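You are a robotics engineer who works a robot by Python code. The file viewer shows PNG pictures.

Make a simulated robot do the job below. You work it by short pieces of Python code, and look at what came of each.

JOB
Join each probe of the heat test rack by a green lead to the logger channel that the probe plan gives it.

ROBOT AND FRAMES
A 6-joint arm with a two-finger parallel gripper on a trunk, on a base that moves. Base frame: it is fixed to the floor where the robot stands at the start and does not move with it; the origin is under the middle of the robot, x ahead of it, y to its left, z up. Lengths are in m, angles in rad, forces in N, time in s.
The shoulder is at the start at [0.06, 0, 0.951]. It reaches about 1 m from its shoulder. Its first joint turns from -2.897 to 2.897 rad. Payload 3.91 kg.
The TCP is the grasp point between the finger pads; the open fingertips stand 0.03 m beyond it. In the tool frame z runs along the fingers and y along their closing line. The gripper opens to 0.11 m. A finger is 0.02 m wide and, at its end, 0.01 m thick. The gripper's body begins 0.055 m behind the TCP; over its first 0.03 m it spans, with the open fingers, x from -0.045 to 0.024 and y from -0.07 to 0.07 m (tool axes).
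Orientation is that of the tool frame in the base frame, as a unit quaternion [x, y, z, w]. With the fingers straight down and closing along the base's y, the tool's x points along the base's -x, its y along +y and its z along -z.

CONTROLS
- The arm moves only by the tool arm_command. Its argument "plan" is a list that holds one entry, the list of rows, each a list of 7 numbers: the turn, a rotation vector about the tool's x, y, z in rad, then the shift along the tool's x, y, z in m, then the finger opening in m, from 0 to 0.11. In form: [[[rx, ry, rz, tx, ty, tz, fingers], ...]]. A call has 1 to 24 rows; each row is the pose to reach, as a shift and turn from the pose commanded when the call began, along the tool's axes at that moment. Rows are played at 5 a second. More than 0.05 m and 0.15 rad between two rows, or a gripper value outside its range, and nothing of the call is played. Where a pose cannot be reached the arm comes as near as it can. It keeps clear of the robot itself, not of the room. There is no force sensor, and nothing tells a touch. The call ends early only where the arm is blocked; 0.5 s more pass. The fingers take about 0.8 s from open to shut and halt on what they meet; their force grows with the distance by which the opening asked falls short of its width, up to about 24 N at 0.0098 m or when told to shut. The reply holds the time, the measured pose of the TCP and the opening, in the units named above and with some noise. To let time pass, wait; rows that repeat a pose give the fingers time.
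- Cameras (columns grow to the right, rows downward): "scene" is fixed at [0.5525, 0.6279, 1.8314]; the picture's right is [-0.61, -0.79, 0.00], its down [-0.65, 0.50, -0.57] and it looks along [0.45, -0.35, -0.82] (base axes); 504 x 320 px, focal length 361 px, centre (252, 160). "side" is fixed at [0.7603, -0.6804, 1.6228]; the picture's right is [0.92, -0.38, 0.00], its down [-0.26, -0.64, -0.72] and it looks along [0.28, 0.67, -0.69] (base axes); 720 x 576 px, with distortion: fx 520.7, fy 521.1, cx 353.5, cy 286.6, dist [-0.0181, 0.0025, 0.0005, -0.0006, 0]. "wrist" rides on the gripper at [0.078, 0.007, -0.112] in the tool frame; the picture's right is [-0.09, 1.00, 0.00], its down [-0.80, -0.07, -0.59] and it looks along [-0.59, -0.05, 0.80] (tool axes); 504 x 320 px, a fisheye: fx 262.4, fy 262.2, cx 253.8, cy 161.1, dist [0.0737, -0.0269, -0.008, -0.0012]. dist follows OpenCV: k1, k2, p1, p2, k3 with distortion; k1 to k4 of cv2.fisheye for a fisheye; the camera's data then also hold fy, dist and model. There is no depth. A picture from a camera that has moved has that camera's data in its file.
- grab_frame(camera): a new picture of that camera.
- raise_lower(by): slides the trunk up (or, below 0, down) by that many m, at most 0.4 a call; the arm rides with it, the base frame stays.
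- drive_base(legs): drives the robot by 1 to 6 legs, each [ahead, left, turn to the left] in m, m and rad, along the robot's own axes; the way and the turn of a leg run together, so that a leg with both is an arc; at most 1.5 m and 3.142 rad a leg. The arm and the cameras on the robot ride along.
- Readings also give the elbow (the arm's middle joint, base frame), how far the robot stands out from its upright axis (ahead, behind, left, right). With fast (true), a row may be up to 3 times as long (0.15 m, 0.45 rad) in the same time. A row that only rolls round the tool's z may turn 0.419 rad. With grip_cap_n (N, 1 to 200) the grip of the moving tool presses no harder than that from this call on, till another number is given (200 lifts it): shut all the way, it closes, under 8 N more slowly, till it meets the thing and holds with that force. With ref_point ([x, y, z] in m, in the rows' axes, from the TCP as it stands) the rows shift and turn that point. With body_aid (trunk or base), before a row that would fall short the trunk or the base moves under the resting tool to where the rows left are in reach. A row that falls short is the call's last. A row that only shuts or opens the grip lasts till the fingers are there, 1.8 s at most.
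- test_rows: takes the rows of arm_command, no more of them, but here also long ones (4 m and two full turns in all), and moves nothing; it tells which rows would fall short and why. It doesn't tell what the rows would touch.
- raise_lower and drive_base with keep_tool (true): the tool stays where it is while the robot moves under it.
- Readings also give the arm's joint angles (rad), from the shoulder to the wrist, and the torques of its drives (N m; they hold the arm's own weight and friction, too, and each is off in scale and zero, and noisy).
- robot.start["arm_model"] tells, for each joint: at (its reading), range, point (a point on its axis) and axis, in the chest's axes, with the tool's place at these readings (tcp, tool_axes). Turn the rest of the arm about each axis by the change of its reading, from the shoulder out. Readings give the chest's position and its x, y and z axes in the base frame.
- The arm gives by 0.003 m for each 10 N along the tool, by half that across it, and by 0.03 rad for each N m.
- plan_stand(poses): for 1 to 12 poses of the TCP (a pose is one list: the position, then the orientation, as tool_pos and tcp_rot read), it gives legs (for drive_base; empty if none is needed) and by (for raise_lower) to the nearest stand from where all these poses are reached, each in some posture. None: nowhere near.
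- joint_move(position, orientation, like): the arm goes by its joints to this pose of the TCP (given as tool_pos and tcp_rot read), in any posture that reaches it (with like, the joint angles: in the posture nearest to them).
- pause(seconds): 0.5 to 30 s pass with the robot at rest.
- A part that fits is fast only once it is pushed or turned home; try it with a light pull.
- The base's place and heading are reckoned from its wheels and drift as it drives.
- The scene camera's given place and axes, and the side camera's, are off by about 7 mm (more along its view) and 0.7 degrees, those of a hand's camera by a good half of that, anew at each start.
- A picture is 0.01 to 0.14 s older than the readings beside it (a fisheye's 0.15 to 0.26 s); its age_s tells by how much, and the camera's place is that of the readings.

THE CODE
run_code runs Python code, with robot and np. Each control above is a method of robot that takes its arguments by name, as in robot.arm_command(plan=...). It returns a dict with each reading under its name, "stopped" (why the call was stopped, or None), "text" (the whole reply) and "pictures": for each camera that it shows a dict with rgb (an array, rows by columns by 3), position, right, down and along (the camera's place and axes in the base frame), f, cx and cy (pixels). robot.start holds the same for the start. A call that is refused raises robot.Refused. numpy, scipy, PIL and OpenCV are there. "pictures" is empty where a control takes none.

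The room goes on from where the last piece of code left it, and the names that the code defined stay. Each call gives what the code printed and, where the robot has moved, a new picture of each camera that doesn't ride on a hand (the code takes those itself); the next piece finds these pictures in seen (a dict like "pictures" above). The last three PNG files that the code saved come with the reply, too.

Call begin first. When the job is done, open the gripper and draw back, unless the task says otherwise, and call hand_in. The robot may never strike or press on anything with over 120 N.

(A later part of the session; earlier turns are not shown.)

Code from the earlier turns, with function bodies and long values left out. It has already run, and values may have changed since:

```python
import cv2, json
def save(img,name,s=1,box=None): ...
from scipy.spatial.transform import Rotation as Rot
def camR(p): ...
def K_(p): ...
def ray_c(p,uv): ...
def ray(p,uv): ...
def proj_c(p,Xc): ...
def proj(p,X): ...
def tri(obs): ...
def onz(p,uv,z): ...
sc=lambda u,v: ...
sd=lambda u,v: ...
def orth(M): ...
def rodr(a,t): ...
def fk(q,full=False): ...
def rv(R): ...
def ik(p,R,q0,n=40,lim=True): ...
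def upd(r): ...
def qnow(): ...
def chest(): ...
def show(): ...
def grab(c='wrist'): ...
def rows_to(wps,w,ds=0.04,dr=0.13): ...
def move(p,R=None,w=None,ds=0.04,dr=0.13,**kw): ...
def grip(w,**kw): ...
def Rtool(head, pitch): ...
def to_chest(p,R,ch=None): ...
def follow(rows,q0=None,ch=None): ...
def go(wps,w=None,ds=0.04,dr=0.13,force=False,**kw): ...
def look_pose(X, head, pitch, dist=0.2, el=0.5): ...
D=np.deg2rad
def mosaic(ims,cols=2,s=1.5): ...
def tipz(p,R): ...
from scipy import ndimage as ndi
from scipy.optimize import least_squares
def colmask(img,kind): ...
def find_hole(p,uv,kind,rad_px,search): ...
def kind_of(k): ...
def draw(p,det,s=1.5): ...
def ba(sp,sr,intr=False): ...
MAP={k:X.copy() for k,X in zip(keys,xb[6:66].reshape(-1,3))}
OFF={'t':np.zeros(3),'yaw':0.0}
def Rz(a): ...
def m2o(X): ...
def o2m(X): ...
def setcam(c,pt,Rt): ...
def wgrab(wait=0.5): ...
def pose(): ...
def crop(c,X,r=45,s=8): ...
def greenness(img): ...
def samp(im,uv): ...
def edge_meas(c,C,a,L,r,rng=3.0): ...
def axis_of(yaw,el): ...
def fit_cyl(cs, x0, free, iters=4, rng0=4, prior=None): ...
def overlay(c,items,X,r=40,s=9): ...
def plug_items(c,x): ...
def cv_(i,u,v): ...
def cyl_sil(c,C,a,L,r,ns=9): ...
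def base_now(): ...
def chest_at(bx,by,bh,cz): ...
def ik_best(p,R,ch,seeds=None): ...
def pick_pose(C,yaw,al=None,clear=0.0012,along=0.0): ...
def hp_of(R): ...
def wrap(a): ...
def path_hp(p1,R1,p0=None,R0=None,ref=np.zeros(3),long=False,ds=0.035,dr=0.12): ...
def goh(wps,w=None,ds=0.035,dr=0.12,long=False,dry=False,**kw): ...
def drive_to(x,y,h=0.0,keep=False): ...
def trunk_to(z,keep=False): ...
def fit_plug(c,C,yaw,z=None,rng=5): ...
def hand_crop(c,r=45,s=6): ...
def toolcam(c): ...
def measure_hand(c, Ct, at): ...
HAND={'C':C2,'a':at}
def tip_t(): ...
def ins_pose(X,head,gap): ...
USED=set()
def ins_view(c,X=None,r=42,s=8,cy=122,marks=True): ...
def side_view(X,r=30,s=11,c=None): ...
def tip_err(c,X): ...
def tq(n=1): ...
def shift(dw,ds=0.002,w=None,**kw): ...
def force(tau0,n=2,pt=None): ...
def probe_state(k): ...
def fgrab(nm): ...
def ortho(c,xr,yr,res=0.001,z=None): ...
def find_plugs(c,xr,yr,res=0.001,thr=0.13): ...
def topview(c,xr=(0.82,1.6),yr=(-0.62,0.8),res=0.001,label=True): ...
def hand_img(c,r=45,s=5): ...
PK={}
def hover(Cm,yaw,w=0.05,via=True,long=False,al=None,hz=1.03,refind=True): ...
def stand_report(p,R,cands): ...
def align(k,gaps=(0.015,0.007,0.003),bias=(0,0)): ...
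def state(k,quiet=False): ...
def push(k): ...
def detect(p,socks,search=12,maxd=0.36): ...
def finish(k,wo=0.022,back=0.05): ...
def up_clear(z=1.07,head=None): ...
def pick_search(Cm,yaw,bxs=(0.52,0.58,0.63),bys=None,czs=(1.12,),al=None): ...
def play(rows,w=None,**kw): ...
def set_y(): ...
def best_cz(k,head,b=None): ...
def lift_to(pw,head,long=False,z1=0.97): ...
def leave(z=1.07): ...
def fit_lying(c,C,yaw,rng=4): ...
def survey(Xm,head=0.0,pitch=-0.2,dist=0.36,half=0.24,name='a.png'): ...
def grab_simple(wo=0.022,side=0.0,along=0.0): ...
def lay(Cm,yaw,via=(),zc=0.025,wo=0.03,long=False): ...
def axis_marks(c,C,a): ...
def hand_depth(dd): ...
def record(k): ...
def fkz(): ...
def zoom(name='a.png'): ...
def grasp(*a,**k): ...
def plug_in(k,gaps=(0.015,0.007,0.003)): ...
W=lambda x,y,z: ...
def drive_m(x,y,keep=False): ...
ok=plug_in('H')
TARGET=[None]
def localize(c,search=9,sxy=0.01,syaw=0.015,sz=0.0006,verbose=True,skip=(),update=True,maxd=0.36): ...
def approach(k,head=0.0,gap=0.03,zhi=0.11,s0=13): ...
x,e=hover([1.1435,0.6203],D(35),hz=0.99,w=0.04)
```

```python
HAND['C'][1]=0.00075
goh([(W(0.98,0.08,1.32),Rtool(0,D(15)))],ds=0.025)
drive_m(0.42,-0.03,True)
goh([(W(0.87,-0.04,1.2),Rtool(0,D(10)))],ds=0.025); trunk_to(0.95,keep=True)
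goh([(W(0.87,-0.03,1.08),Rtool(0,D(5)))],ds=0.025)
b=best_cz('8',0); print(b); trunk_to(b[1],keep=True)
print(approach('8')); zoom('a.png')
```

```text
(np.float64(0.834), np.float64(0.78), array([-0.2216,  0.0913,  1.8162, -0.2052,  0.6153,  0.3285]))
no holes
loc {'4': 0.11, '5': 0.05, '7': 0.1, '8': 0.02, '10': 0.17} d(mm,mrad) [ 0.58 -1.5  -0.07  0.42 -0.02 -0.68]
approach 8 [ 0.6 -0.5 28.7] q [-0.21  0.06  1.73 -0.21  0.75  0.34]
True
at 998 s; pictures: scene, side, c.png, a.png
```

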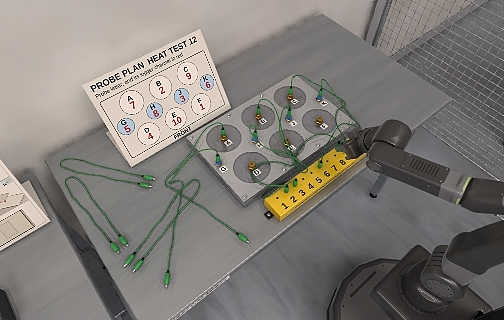

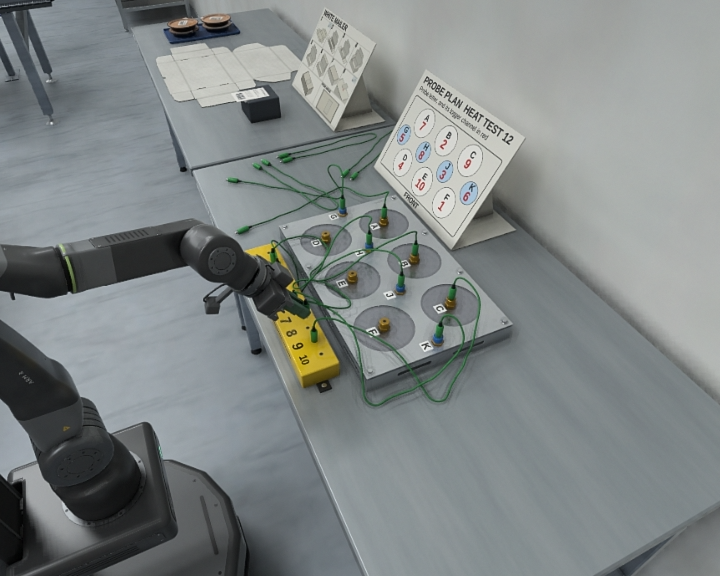

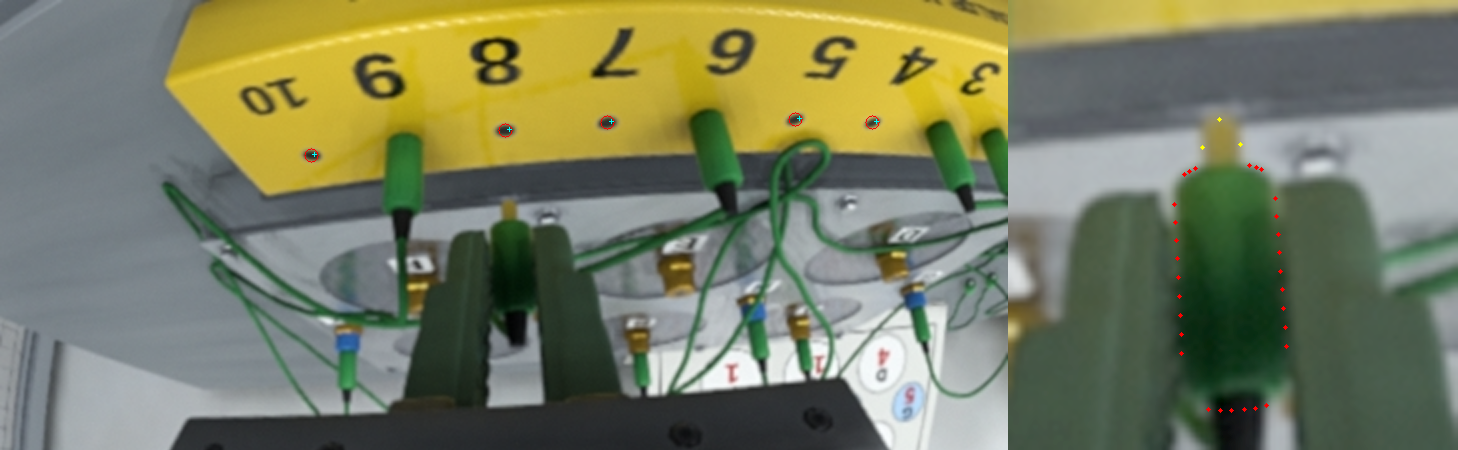

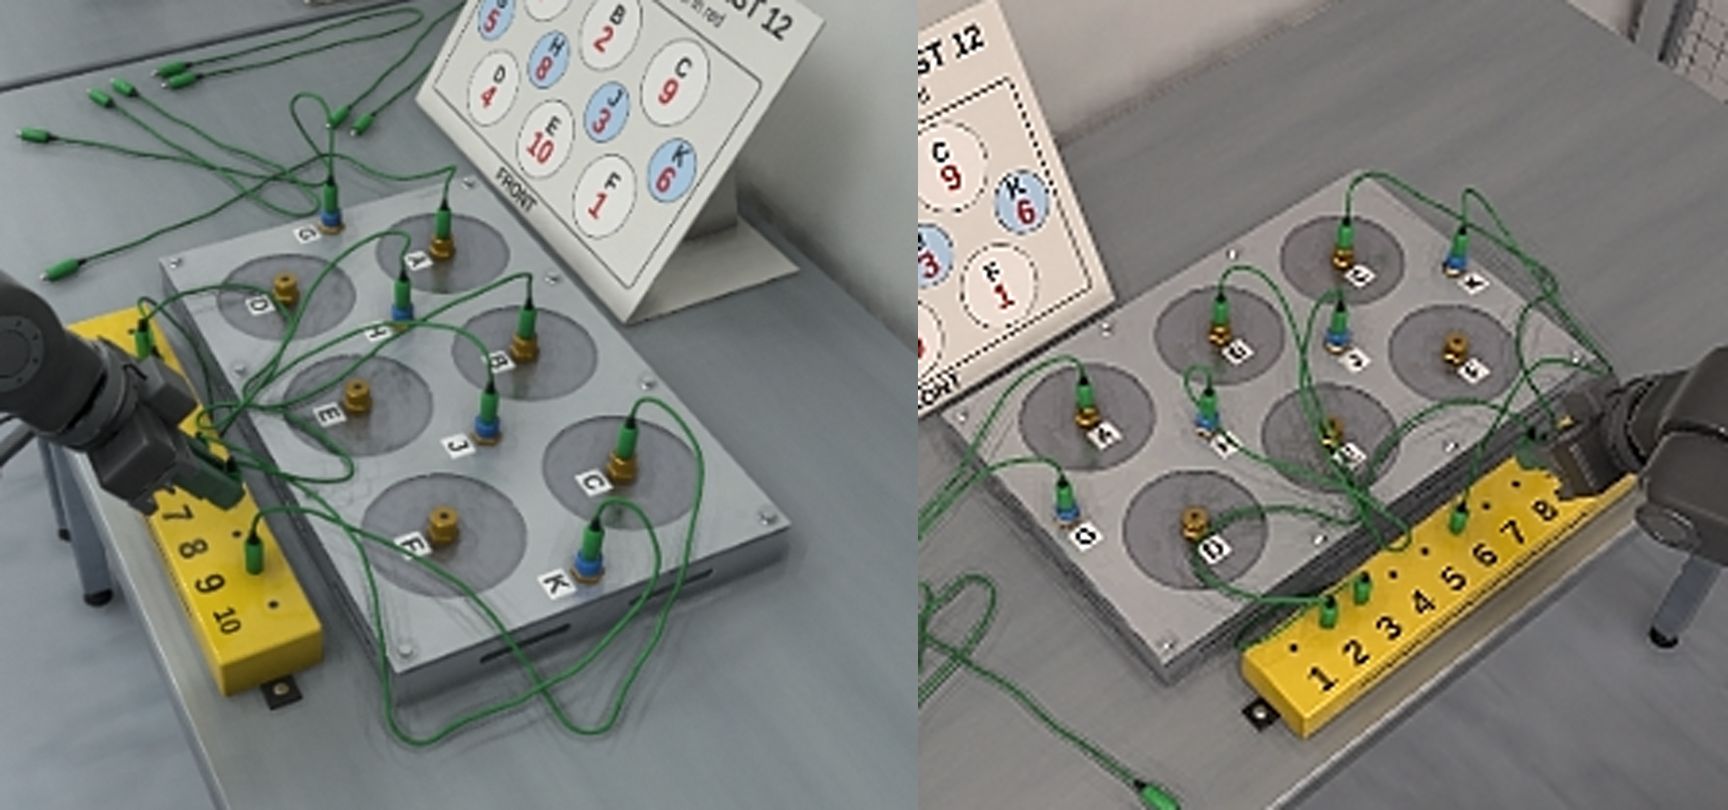

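```python
ok=plug_in('8'); print(ok); record('8')
if ok:
    leave(1.12); trunk_to(1.12,keep=True); goh([(W(1.0,0.1,1.14),Rtool(0,0))]); c=wgrab(); TARGET[0]=None
    o,c=survey([1.04,0.09],pitch=-0.15,dist=0.45,half=0.22,name='c.png'); zoom('b.png')
```

```text
gap 0.015 tip [-0.51 -0.38 15.95] holes ['4', '5', '7', '8', '10']
 gap 0.007 tip [-0.45  0.99  7.84] holes ['4', '5', '7', '8', '10']
 gap 0.003 tip [ 0.24 -0.17  2.87] holes ['4', '5', '7', '8', '10']
  tip [ 0.37 -0.05 -0.36] F [-0.5  0.3 -0.2] 
  tip [ 0.33 -0.05 -2.63] F [0.5 0.6 3.1] 
  tip [ 0.35 -0.03 -3.96] F [-0.7 -1.   5.6] 
  tip [ 0.24 -0.06 -5.2 ] F [ 0.4 -0.6  9.1] 
  tip [ 0.18 -0.05 -8.53] F [-0.4 -1.8  8.2] 
  tip [ 0.2   0.01 -9.7 ] F [-0.3 -2.9 10.4] 
  tip [ 0.29  0.07 -9.78] F [-0.3 -4.1 14.6] 
  tip [ 0.3   0.06 -9.83] F [-0.5 -1.4  4.8] 
  tip [ 0.26  0.   -9.78] F [-0.5  0.3 -2.7] 
  pull test -2.7 N, rose -0.01 mm -> True
  tip [ 0.26  0.02 -9.76] F [-0.8 -2.9 10.9] 
True
rec ('8', array([-0.0045,  0.0008,  0.0276]), np.float64(30.425483550307995), np.float64(41.88260420744035), array([ 0.259 ,  0.0214, -9.7554]))
0 [ 1.1937 -0.0054] 161 298
1 [1.1901 0.1729] -163 260
2 [ 0.9455 -0.0624] -89 263
at 1035 s; pictures: scene, side, a.png, c.png, b.png
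```

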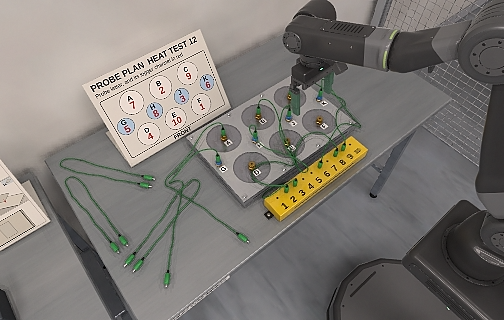

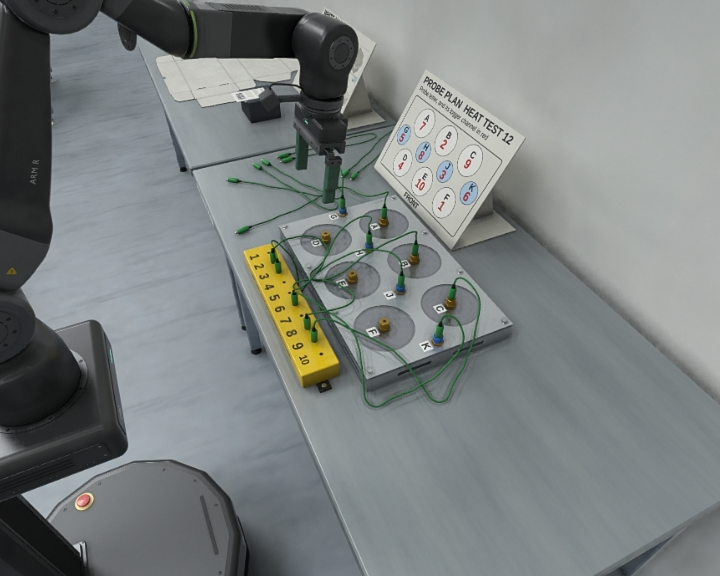

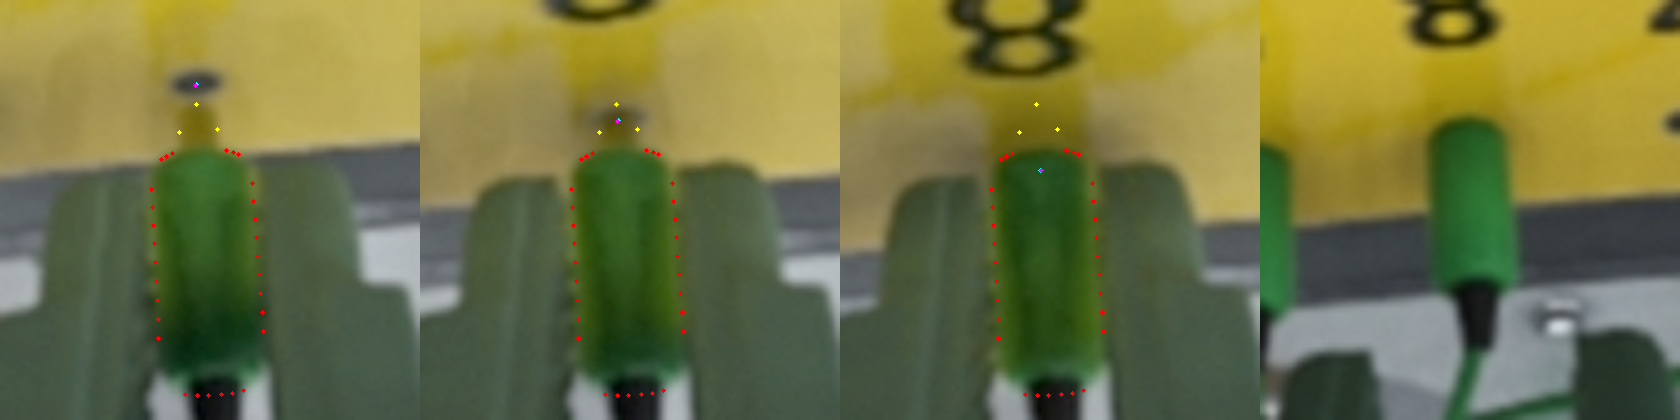

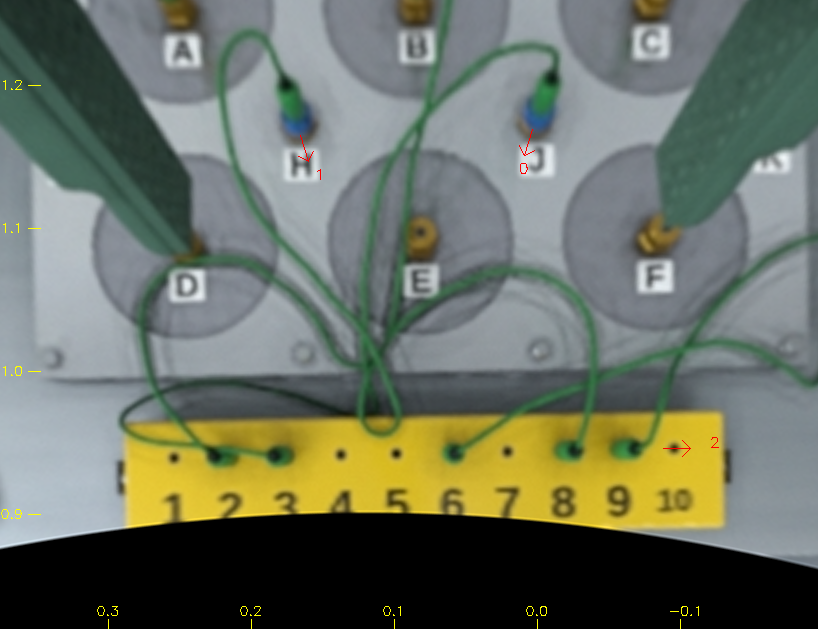

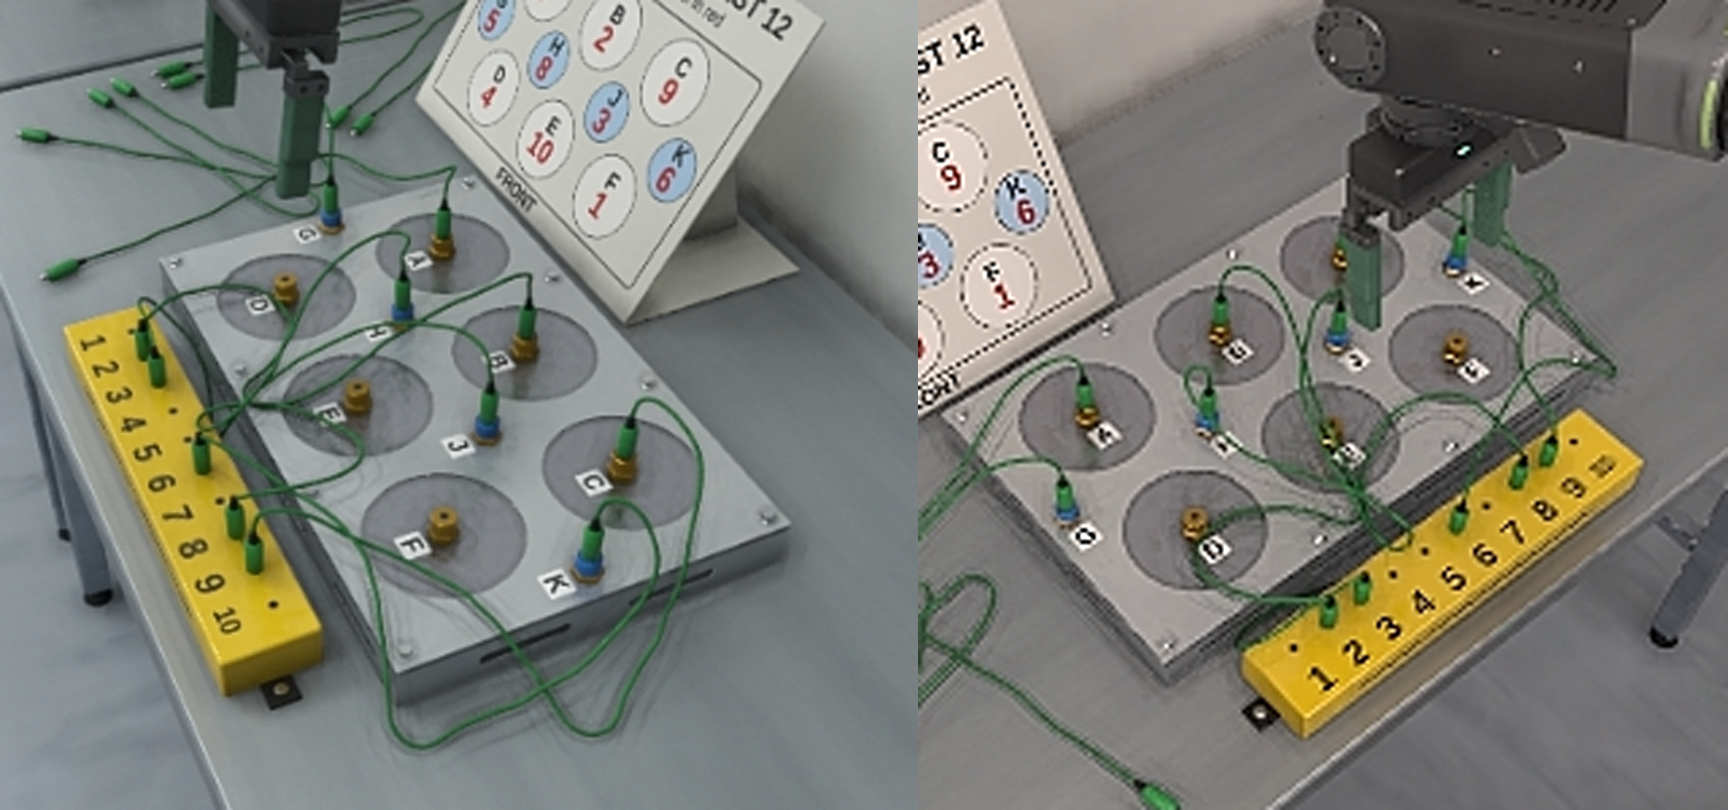

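```python
pick_search((1.027,0.68),D(111),bxs=(0.5,0.55),bys=(0.55,0.68),czs=(1.12,1.0))
drive_m(0.52,0.62); show()
goh([(W(1.05,0.62,1.06),Rtool(D(-50),D(-15)))])
x,e=hover([1.028,0.679],D(111),hz=0.99,w=0.04); show(); save(PK['c']['rgb'],'a.png',1.5)
if e<0.45 and grasp():
    p1,R1=pose(); goh([(np.array([p1[0],p1[1]-0.02,0.95]),R1),(W(1.02,0.55,1.06),Rtool(D(-40),D(-15))),(W(1.0,0.4,1.1),Rtool(0,0))],ds=0.025)
    trunk_to(1.0,keep=True); drive_m(0.48,0.15,True)
    goh([(W(1.02,0.22,1.1),Rtool(0,0))],ds=0.02); upd(robot.pause(seconds=0.5))
    o2,im2=topview(fgrab('scene'),yr=(-0.2,0.8)); save(im2,'c.png')
```

```text
0.5 0.55 1.12 [-0.    1.22  1.25  0.9   1.27  0.66] 0.74 0.62
   0.5 0.55 1.0 [-0.01  0.97  1.32  0.86  1.38  0.8 ] 0.62 0.47
   0.5 0.68 1.12 [0.22 1.24 1.19 0.74 1.4  0.59] 0.6 0.48
   0.5 0.68 1.0 [0.22 1.01 1.25 0.73 1.53 0.7 ] 0.48 0.3
   0.55 0.55 1.12 [-0.    1.18  1.41  0.93  1.2   0.56] 0.8 0.69
   0.55 0.55 1.0 [-0.01  0.91  1.48  0.88  1.32  0.72] 0.69 0.52
   0.55 0.68 1.12 [0.24 1.2  1.34 0.74 1.33 0.5 ] 0.68 0.54
   0.55 0.68 1.0 [0.24 0.95 1.41 0.72 1.47 0.62] 0.54 0.35
t 1039.0 pos [1.1552, 0.6979, 1.1475] rot [0.009, 0.997, 0.002, -0.076] w 0.11 q [-0.269  0.679  1.126  0.038  1.482  0.241] base [0.5594, 0.6337, -0.045] chest [0.5568, 0.6333, 1.1185]
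found [3.3793 0.6596 0.    ] 0.6476310052833663
hover fit [1.0625 0.6459 0.8285 1.9032 0.     0.0263 0.0064] 0.16 30
t 1045.0 pos [1.0647, 0.6261, 0.9042] rot [0.528, 0.723, 0.263, -0.36] w 0.0402 q [0.18  1.087 1.34  0.778 1.377 0.614] base [0.5594, 0.6336, -0.045] chest [0.5571, 0.6316, 1.1195]
 dz 0.025 fit d [ 1.3 -0.5] 0.1 L 25.6 0.21 poserr [ 0.7 -1.3 -1.3]
 dz 0.008 fit d [-0.5  0.3] 0.5 L 25.6 0.26 poserr [-0.1  0.6  1.8]
 dz 0.0 fit d [-0.4  0.2] -0.5 L 25.2 0.24 poserr [-0.5 -0.1 -0.2]
 width 0.0125 0.0125 z cam/fk -0.1 0.3 closed [-5.4429  0.8    27.5021] lifted [-5.4645  0.8    27.4734] y -0.25 lean 37.0 len 30.48 41.27
0 [1.2721 0.212 ] 150 306
1 [1.269  0.5152] -144 394
2 [1.2513 0.5384] -144 391
3 [1.1936 0.1291] 144 283
4 [1.1908 0.2908] 147 252
5 [1.1199 0.6776] -175 349
6 [1.1173 0.7067] -174 366
7 [1.0565 0.6866] 113 374
8 [1.0403 0.0839] 171 256
9 [ 0.9633 -0.0795] 120 307
10 [ 0.9618 -0.0413] 118 285
11 [0.9588 0.1487] -35 264
12 [0.9597 0.0351] 119 236
13 [0.9573 0.1861] 134 237
14 [0.9442 0.6309] 142 371
15 [0.9121 0.3956] -166 369
at 1072 s; pictures: scene, side, a.png, b.png, c.png
```

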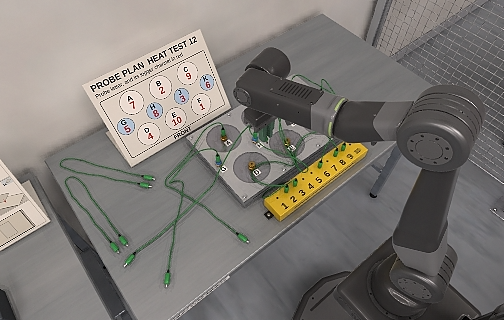

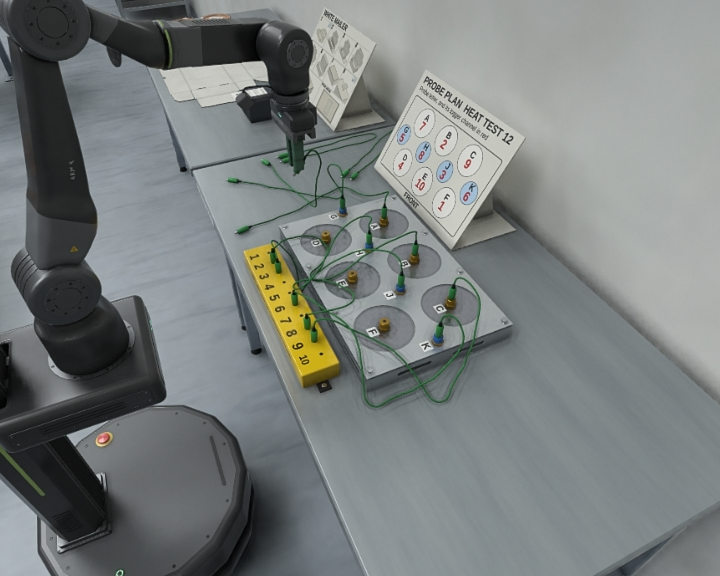

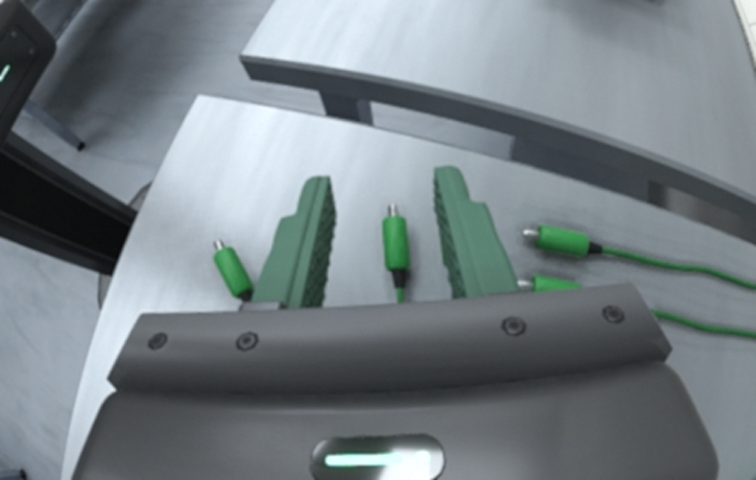

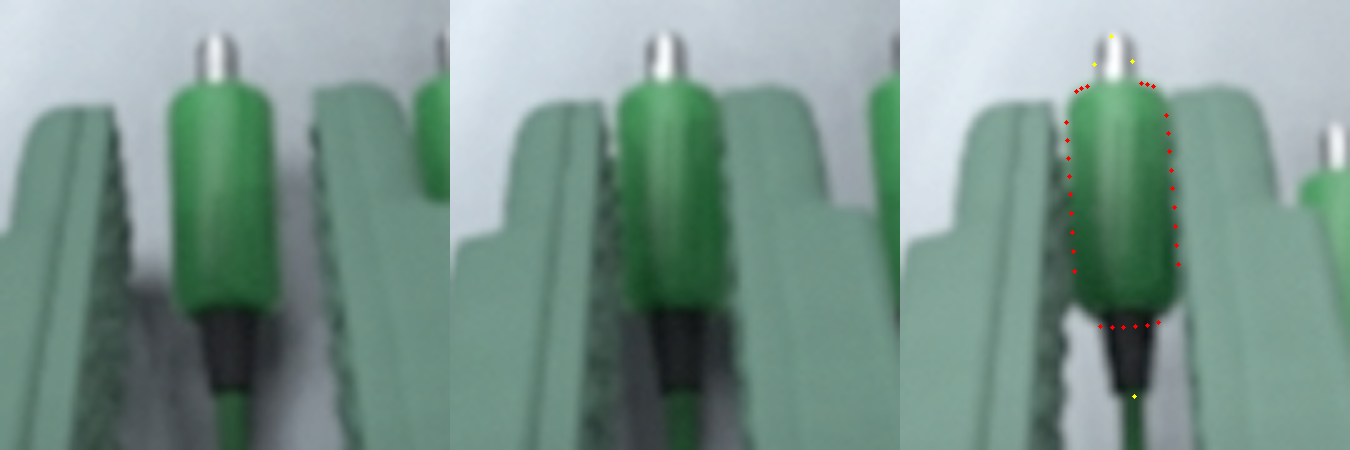

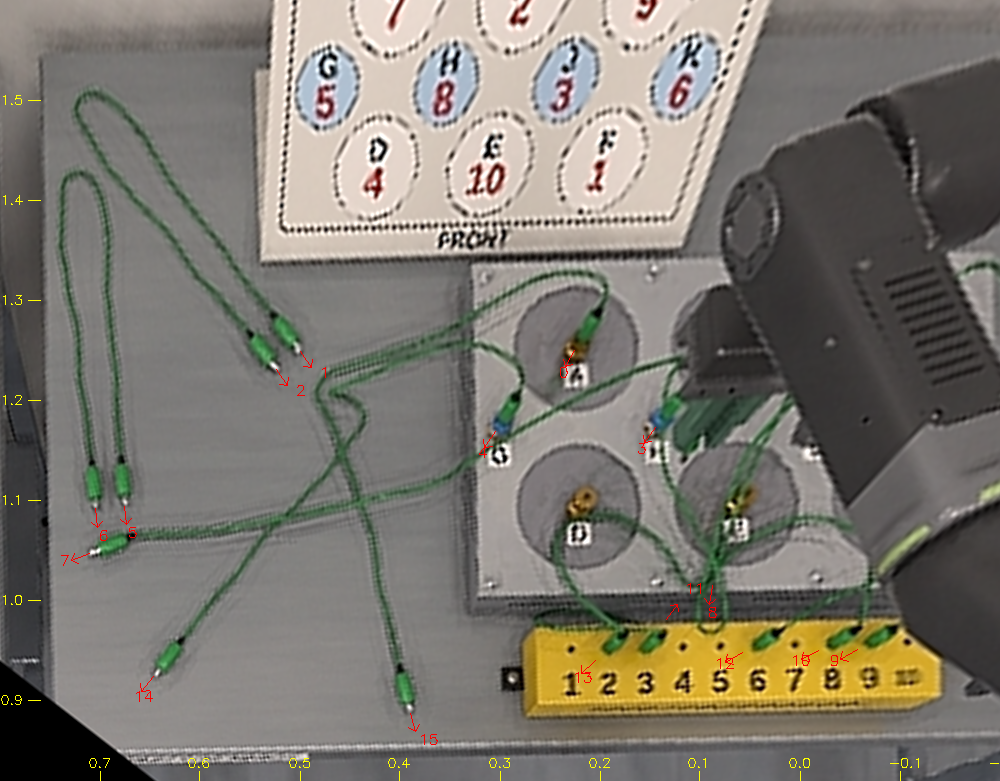

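```python
HAND['C'][1]=0.0008
goh([(W(1.04,0.09,1.08),Rtool(OFF['yaw'],0))],ds=0.02)
b=best_cz('E',0); print(b); trunk_to(b[1],keep=True)
TARGET[0]=None; c=wgrab(); S_=localize(c,14,0.008,0.008); i0=draw(c,c.get('det',{}),2)
X=m2o(MAP['E']+[0,-0.022,0]); p,R=ins_pose(X,OFF['yaw'],0.03)
goh([(p+[0,0,0.08],R)]); c=wgrab(); S_=localize(c,9,0.004,0.004)
X=m2o(MAP['E']+[0,-0.022,0]); p,R=ins_pose(X,OFF['yaw'],0.03); goh([(p,R)],ds=0.02)
TARGET[0]='E'; c=wgrab(); S_=localize(c,8,0.003,0.003); print(tip_err(c,S_['E'])*1e3)
save(np.vstack([i0,draw(c,c['det'],2)]),'c.png'); zoom('a.png')
```

```text
(np.float64(0.8441478016791871), np.float64(0.8200000000000001), array([ 0.0159,  0.2976,  1.6053,  0.0787,  0.5981, -0.1243]))
loc {'D': 0.2, 'E': 0.2} d(mm,mrad) [ -3.16 -11.25  -0.07   0.04  -0.   -12.15]
loc {'F': 0.01} d(mm,mrad) [-0.33  0.76 -0.02  0.    0.    0.  ]
loc {'D': 0.31, 'E': 0.02, 'F': 0.15} d(mm,mrad) [ 0.57 -0.4  -0.6   0.29 -0.02 -3.88]
[ -3.7794 -21.8709  29.1981]
at 1082 s; pictures: scene, side, c.png, a.png
```

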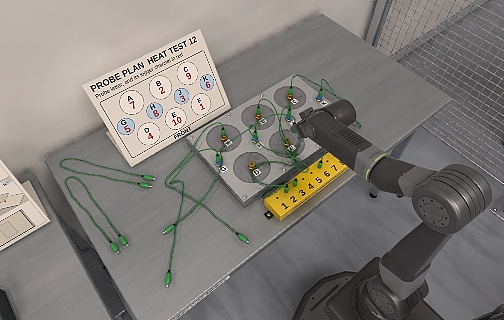

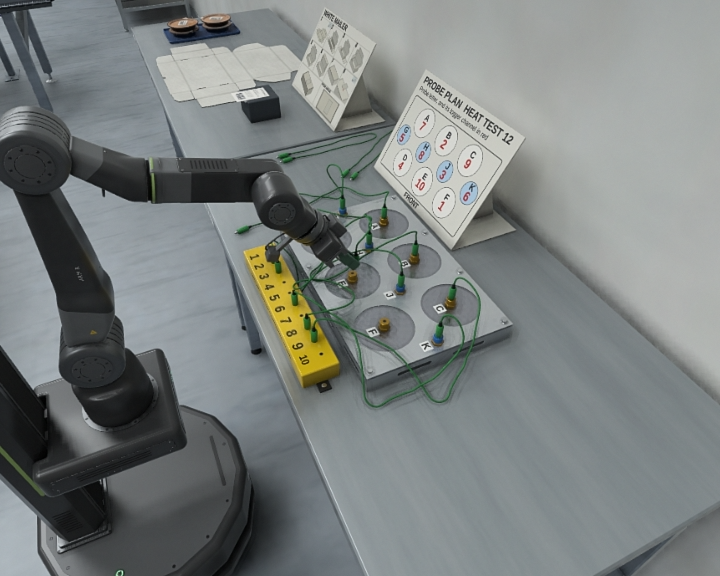

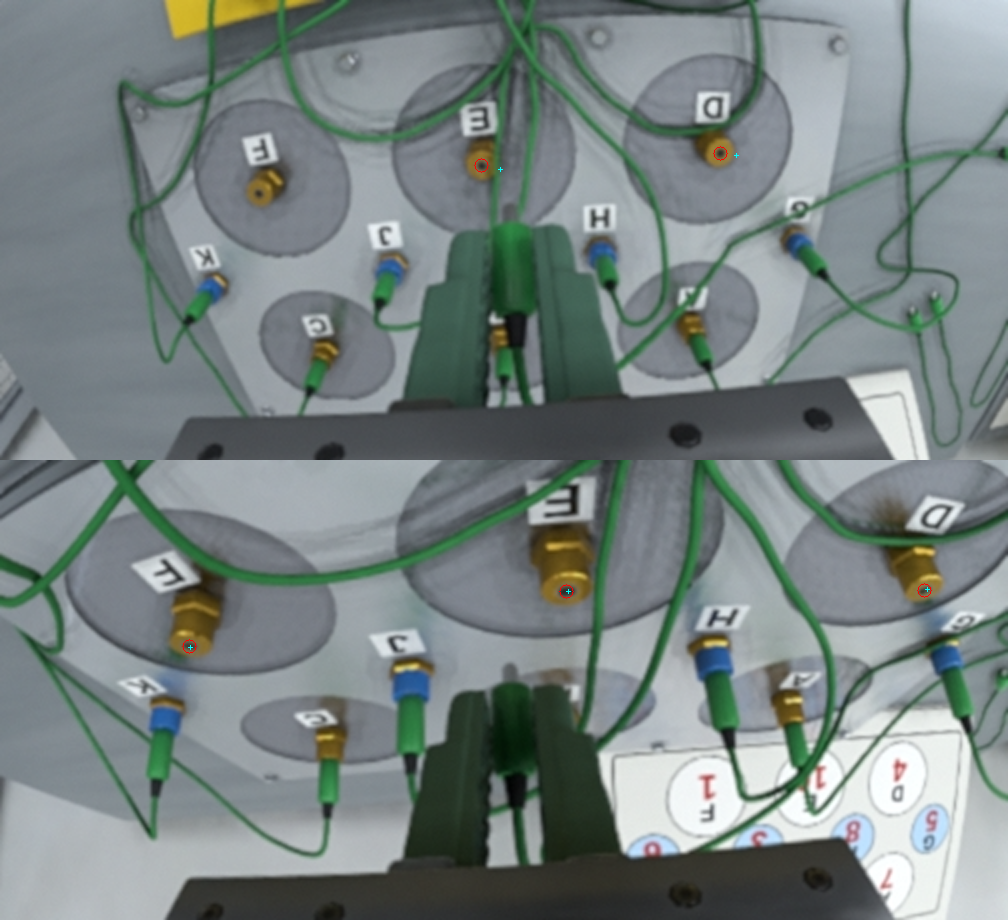

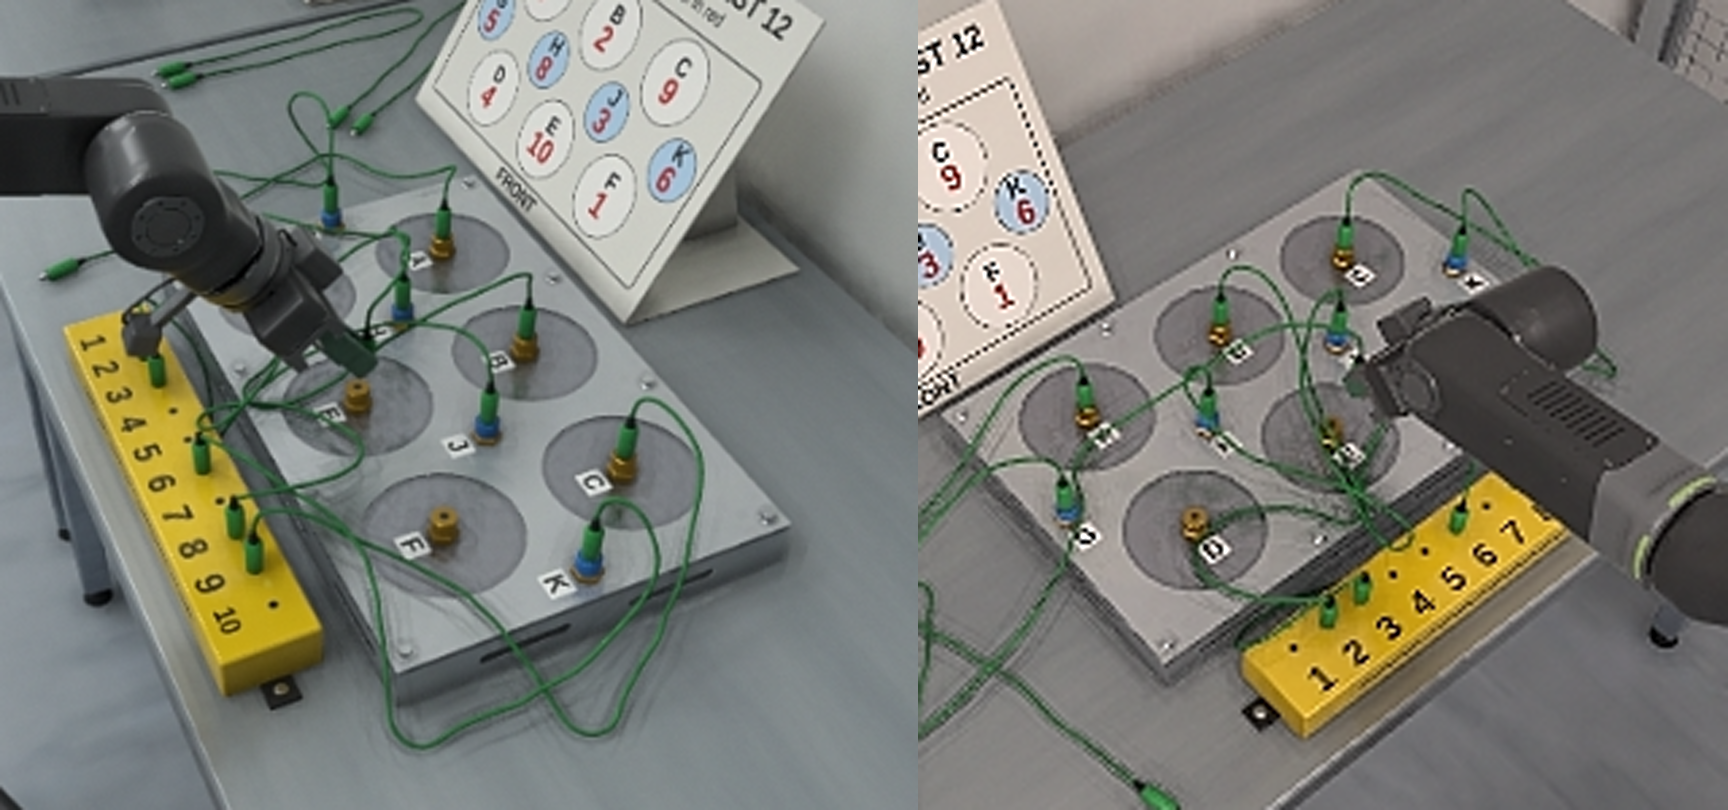

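```python
p,R=ins_pose(S_['E']+[0,-0.02,0],OFF['yaw'],0.007); goh([(p,R)],ds=0.008)
c=wgrab(); S_=localize(c,6,0.002,0.002); print(tip_err(c,S_['E'])*1e3)
p,R=ins_pose(S_['E'],OFF['yaw'],0.006); goh([(p,R)],ds=0.005)
c,S_=align('E',(0.0055,0.003))
save(np.hstack([draw(c,c['det'],2)[:450],ins_view(c,S_['E'],r=45,s=5)]),'c.png')
```

```text
loc {'E': 0.0} d(mm,mrad) [-0.88 -0.06 -0.13  0.    0.    0.  ]
[  0.9352 -19.6356   6.6216]
 gap 0.0055 tip [0.96 0.31 4.49] holes ['D']
 gap 0.003 tip [ 0.12 -0.14  3.87] holes ['D']
at 1087 s; pictures: scene, side, c.png
```

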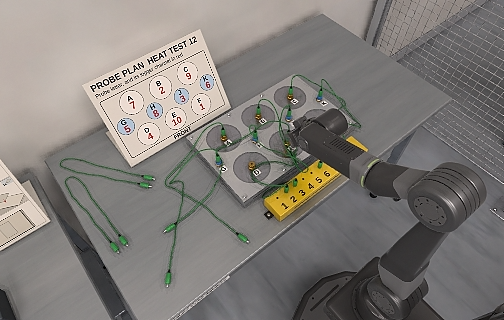

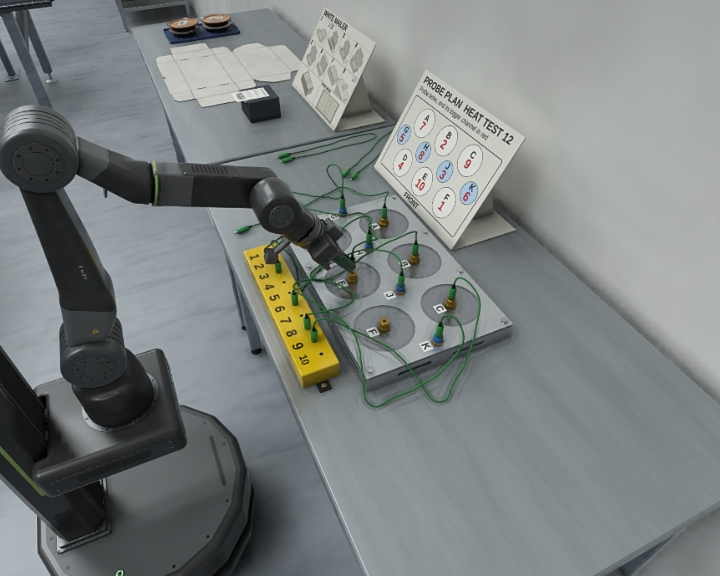

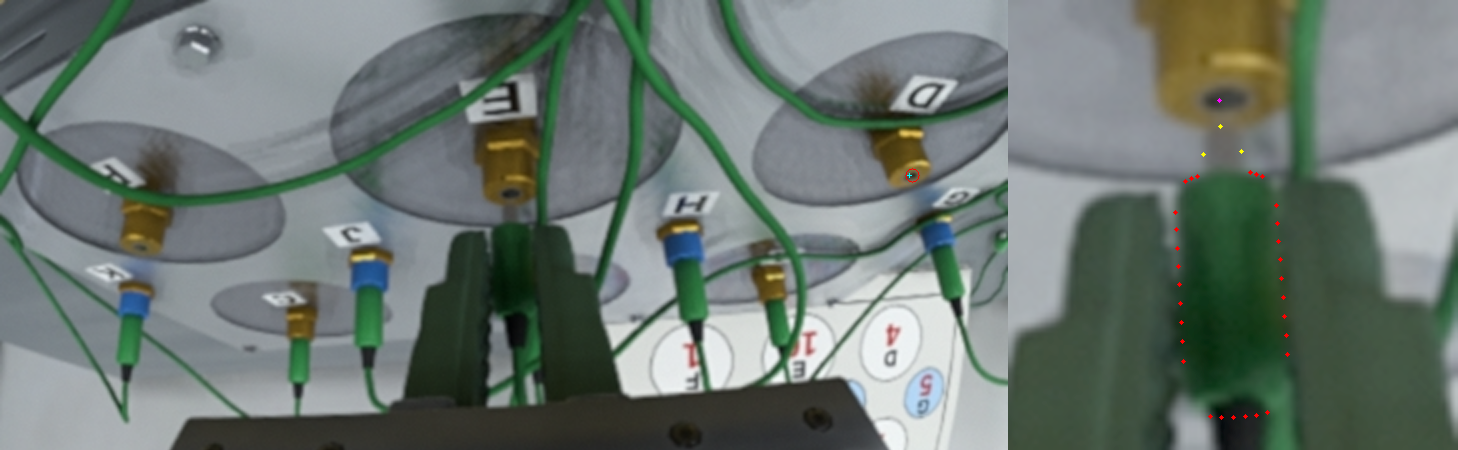

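```python
import inspect
def find_hole(p,uv,kind,rad_px,search,minscore=5,minc=45):
    img=p['rgb']; H_,W_=img.shape[:2]; u,v=uv; m=int(search+4*rad_px+4)
    if not(3<u<W_-3 and 3<v<H_-3): return None
    x0,y0=max(0,int(u)-m),max(0,int(v)-m); sub=img[y0:int(v)+m+1,x0:int(u)+m+1]
    f=sub.astype(np.float32); lum=f[...,2]*0.6+f[...,1]*0.4 if kind=='blue' else (f[...,0]*0.6+f[...,1]*0.4)
    col=colmask(sub,kind).astype(np.float32)
    s=4; L=cv2.resize(lum,None,fx=s,fy=s,interpolation=cv2.INTER_CUBIC); C=cv2.resize(col,None,fx=s,fy=s,interpolation=cv2.INTER_CUBIC)
    k=int(rad_px*s*1.7)*2+1
    ker=cv2.getStructuringElement(cv2.MORPH_ELLIPSE,(k,k))
    cl=cv2.morphologyEx(L,cv2.MORPH_CLOSE,ker); bh=(cl-L)/np.maximum(cl,30)
    Cc=cv2.morphologyEx(C,cv2.MORPH_CLOSE,ker); bc=(Cc-C)
    score=ndi.gaussian_filter(bh,rad_px*s*0.3)*np.clip(ndi.gaussian_filter(bc,rad_px*s*0.3),0,80)*(Cc>minc)
    yy,xx=np.mgrid[:L.shape[0],:L.shape[1]]; U=(xx+.5)/s-.5+x0; V=(yy+.5)/s-.5+y0
    score=score*(np.hypot(U-u,V-v)<search)
    i=np.unravel_index(score.argmax(),score.shape)
    if score[i]<minscore: return None
    cu,cv=U[i],V[i]
    for it in range(3):
        d=np.hypot(U-cu,V-cv); win=d<rad_px*(1.5 if minscore>=5 else 1.2)
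        wt=np.clip(bh-0.4*bh[win].max(),0,None)*win
        cu,cv=(wt*U).sum()/wt.sum(),(wt*V).sum()/wt.sum()
    return np.array([cu,cv]),float(score[i])
def detect(p,socks,search=12,maxd=0.36):
    out={}
    for k,X in socks.items():
        d=X-p['position']; dist=np.linalg.norm(d)
        if dist>maxd or -d[2]/dist<0.38: continue
        uv=proj(p,X)[0]
        if uv[1]>205: continue
        if k==TARGET[0]:
            h=find_hole(p,uv,kind_of(k),0.0027/dist*p['f'],search,2,22)
            if h: h=(h[0],max(h[1],9))
        else: h=find_hole(p,uv,kind_of(k),0.0027/dist*p['f'],search)
        if h: out[k]=(h[0],h[1],uv)
    return out
c=wgrab(); S_=localize(c,4,0.0012,0.002,sz=0.0005); print(tip_err(c,S_['E'])*1e3); i0=ins_view(c,S_['E'])
c,S_=align('E',(0.003,))
save(np.hstack([i0,ins_view(c,S_['E'])]),'c.png')
```

```text
loc {'D': 0.05, 'E': 0.0} d(mm,mrad) [ 0.4   0.46 -0.03  0.02 -0.   -0.24]
[-0.2813 -0.5902  4.0585]
 gap 0.003 tip [-0.58  0.04  2.45] holes ['D', 'E']
at 1089 s; pictures: scene, side, c.png
```

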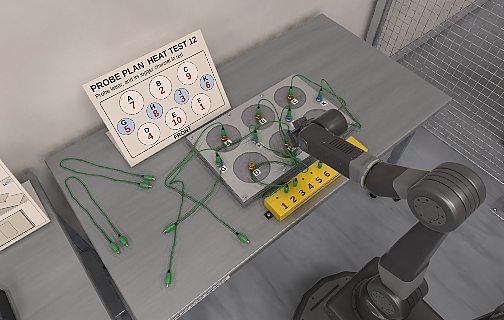

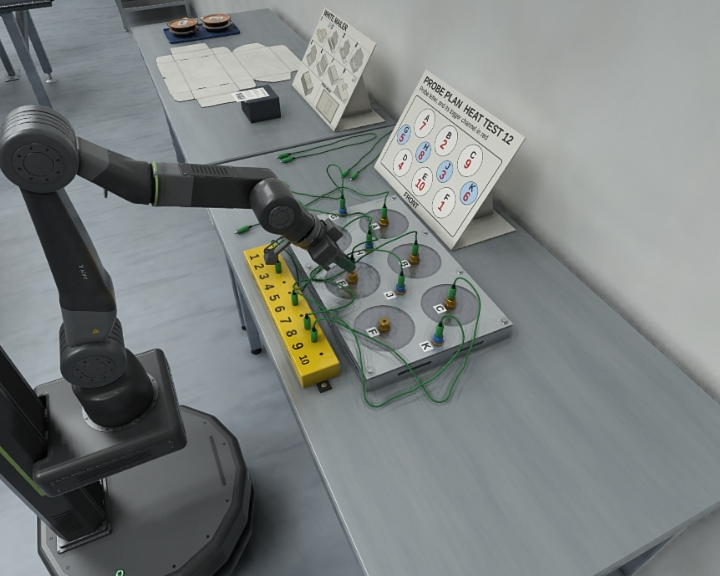

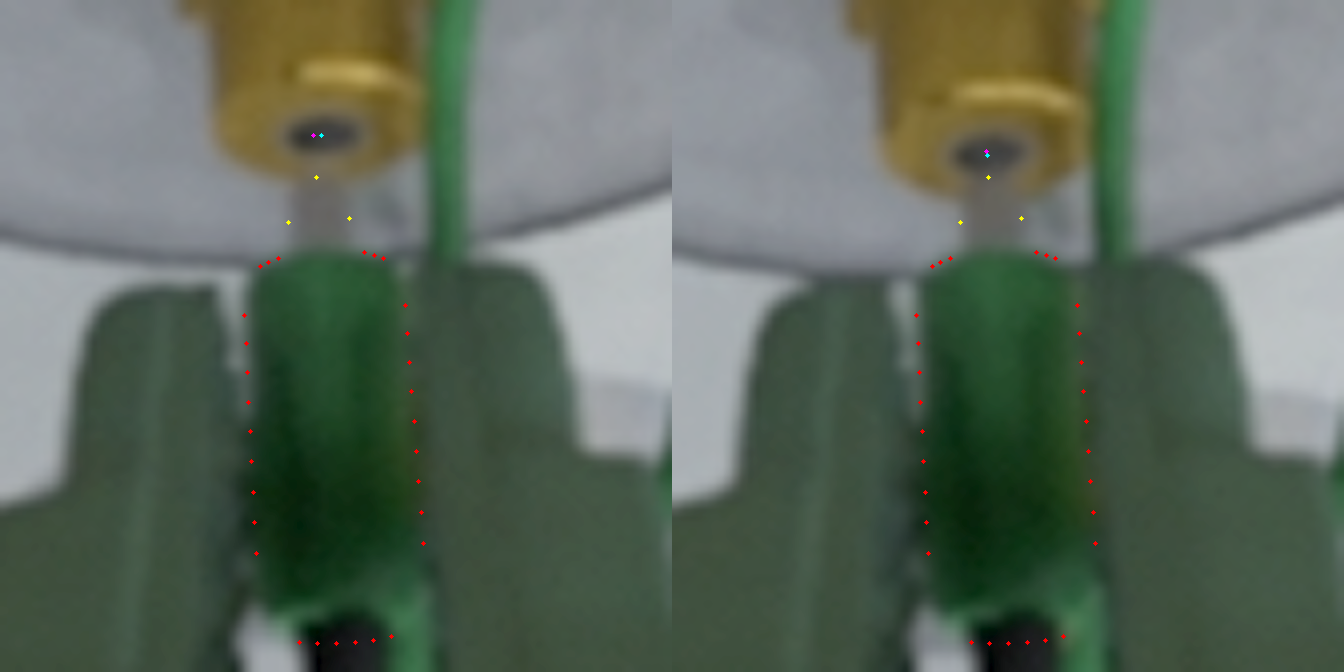

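```python
ok=push('E') and finish('E'); print(ok); record('E')
if ok:
    leave(1.12); trunk_to(1.12,keep=True); TARGET[0]=None
    o2,im2=topview(fgrab('scene'),yr=(-0.2,0.8)); save(im2,'c.png')
```

```text
tip [-0.69 -0.56 -0.23] F [0.6 2.5 1.3] (no holes)
  tip [-0.38 -0.49 -2.42] F [ 0.3 -1.6  3.3] (no holes)
  tip [-1.21 -1.55 -4.54] F [ 0.4 -1.6  6.5] (no holes)
  tip [-0.96 -0.43 -6.28] F [0.1 1.1 8.7] (no holes)
  tip [-0.19 -0.21 -8.01] F [0.1 1.6 7.7] (no holes)
  tip [ -0.95   0.35 -10.79] F [-0.5  1.6 10.8] (no holes)
  tip [ -0.53  -0.27 -10.66] F [-0.2  0.7 15.9] (no holes)
  tip [  0.03  -0.13 -10.55] F [0.1 1.7 5.5] (no holes)
  tip [ -0.33   0.2  -10.73] F [ 0.3  2.9 -0.8] (no holes)
  tip [ -0.36   0.21 -10.69] F [ 1.1  2.  -3.4] (no holes)
  pull test -3.4 N, rose -0.03 mm -> True
  tip [ -0.79  -1.45 -10.23] F [-0.2  0.4 10.9] (no holes)
True
rec ('E', array([-0.0055,  0.0008,  0.0275]), np.float64(30.48100981877668), np.float64(41.26873706274586), array([ -0.7873,  -1.4523, -10.2262]))
0 [ 1.28  -0.114] 132 350
1 [1.2774 0.048 ] 140 343
2 [1.2721 0.2119] 148 314
3 [1.2691 0.5153] -145 383
4 [1.2511 0.5385] -145 397
5 [ 1.1974 -0.0345] 134 307
6 [ 1.198 -0.193] 140 176
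7 [1.1942 0.1289] 142 330
8 [1.1907 0.2905] 151 277
9 [1.1199 0.6776] -175 349
10 [1.1173 0.7067] -175 367
11 [1.1136 0.0463] 132 359
12 [1.0698 0.5456] 88 432
13 [ 0.9633 -0.0799] 121 297
14 [ 0.9617 -0.0413] 118 285
15 [0.9586 0.1488] -36 262
16 [0.9597 0.0351] 119 237
17 [0.9568 0.1863] 132 228
18 [0.9425 0.629 ] 142 368
19 [0.9121 0.3956] -165 362
at 1118 s; pictures: scene, side, a.png, c.png
```

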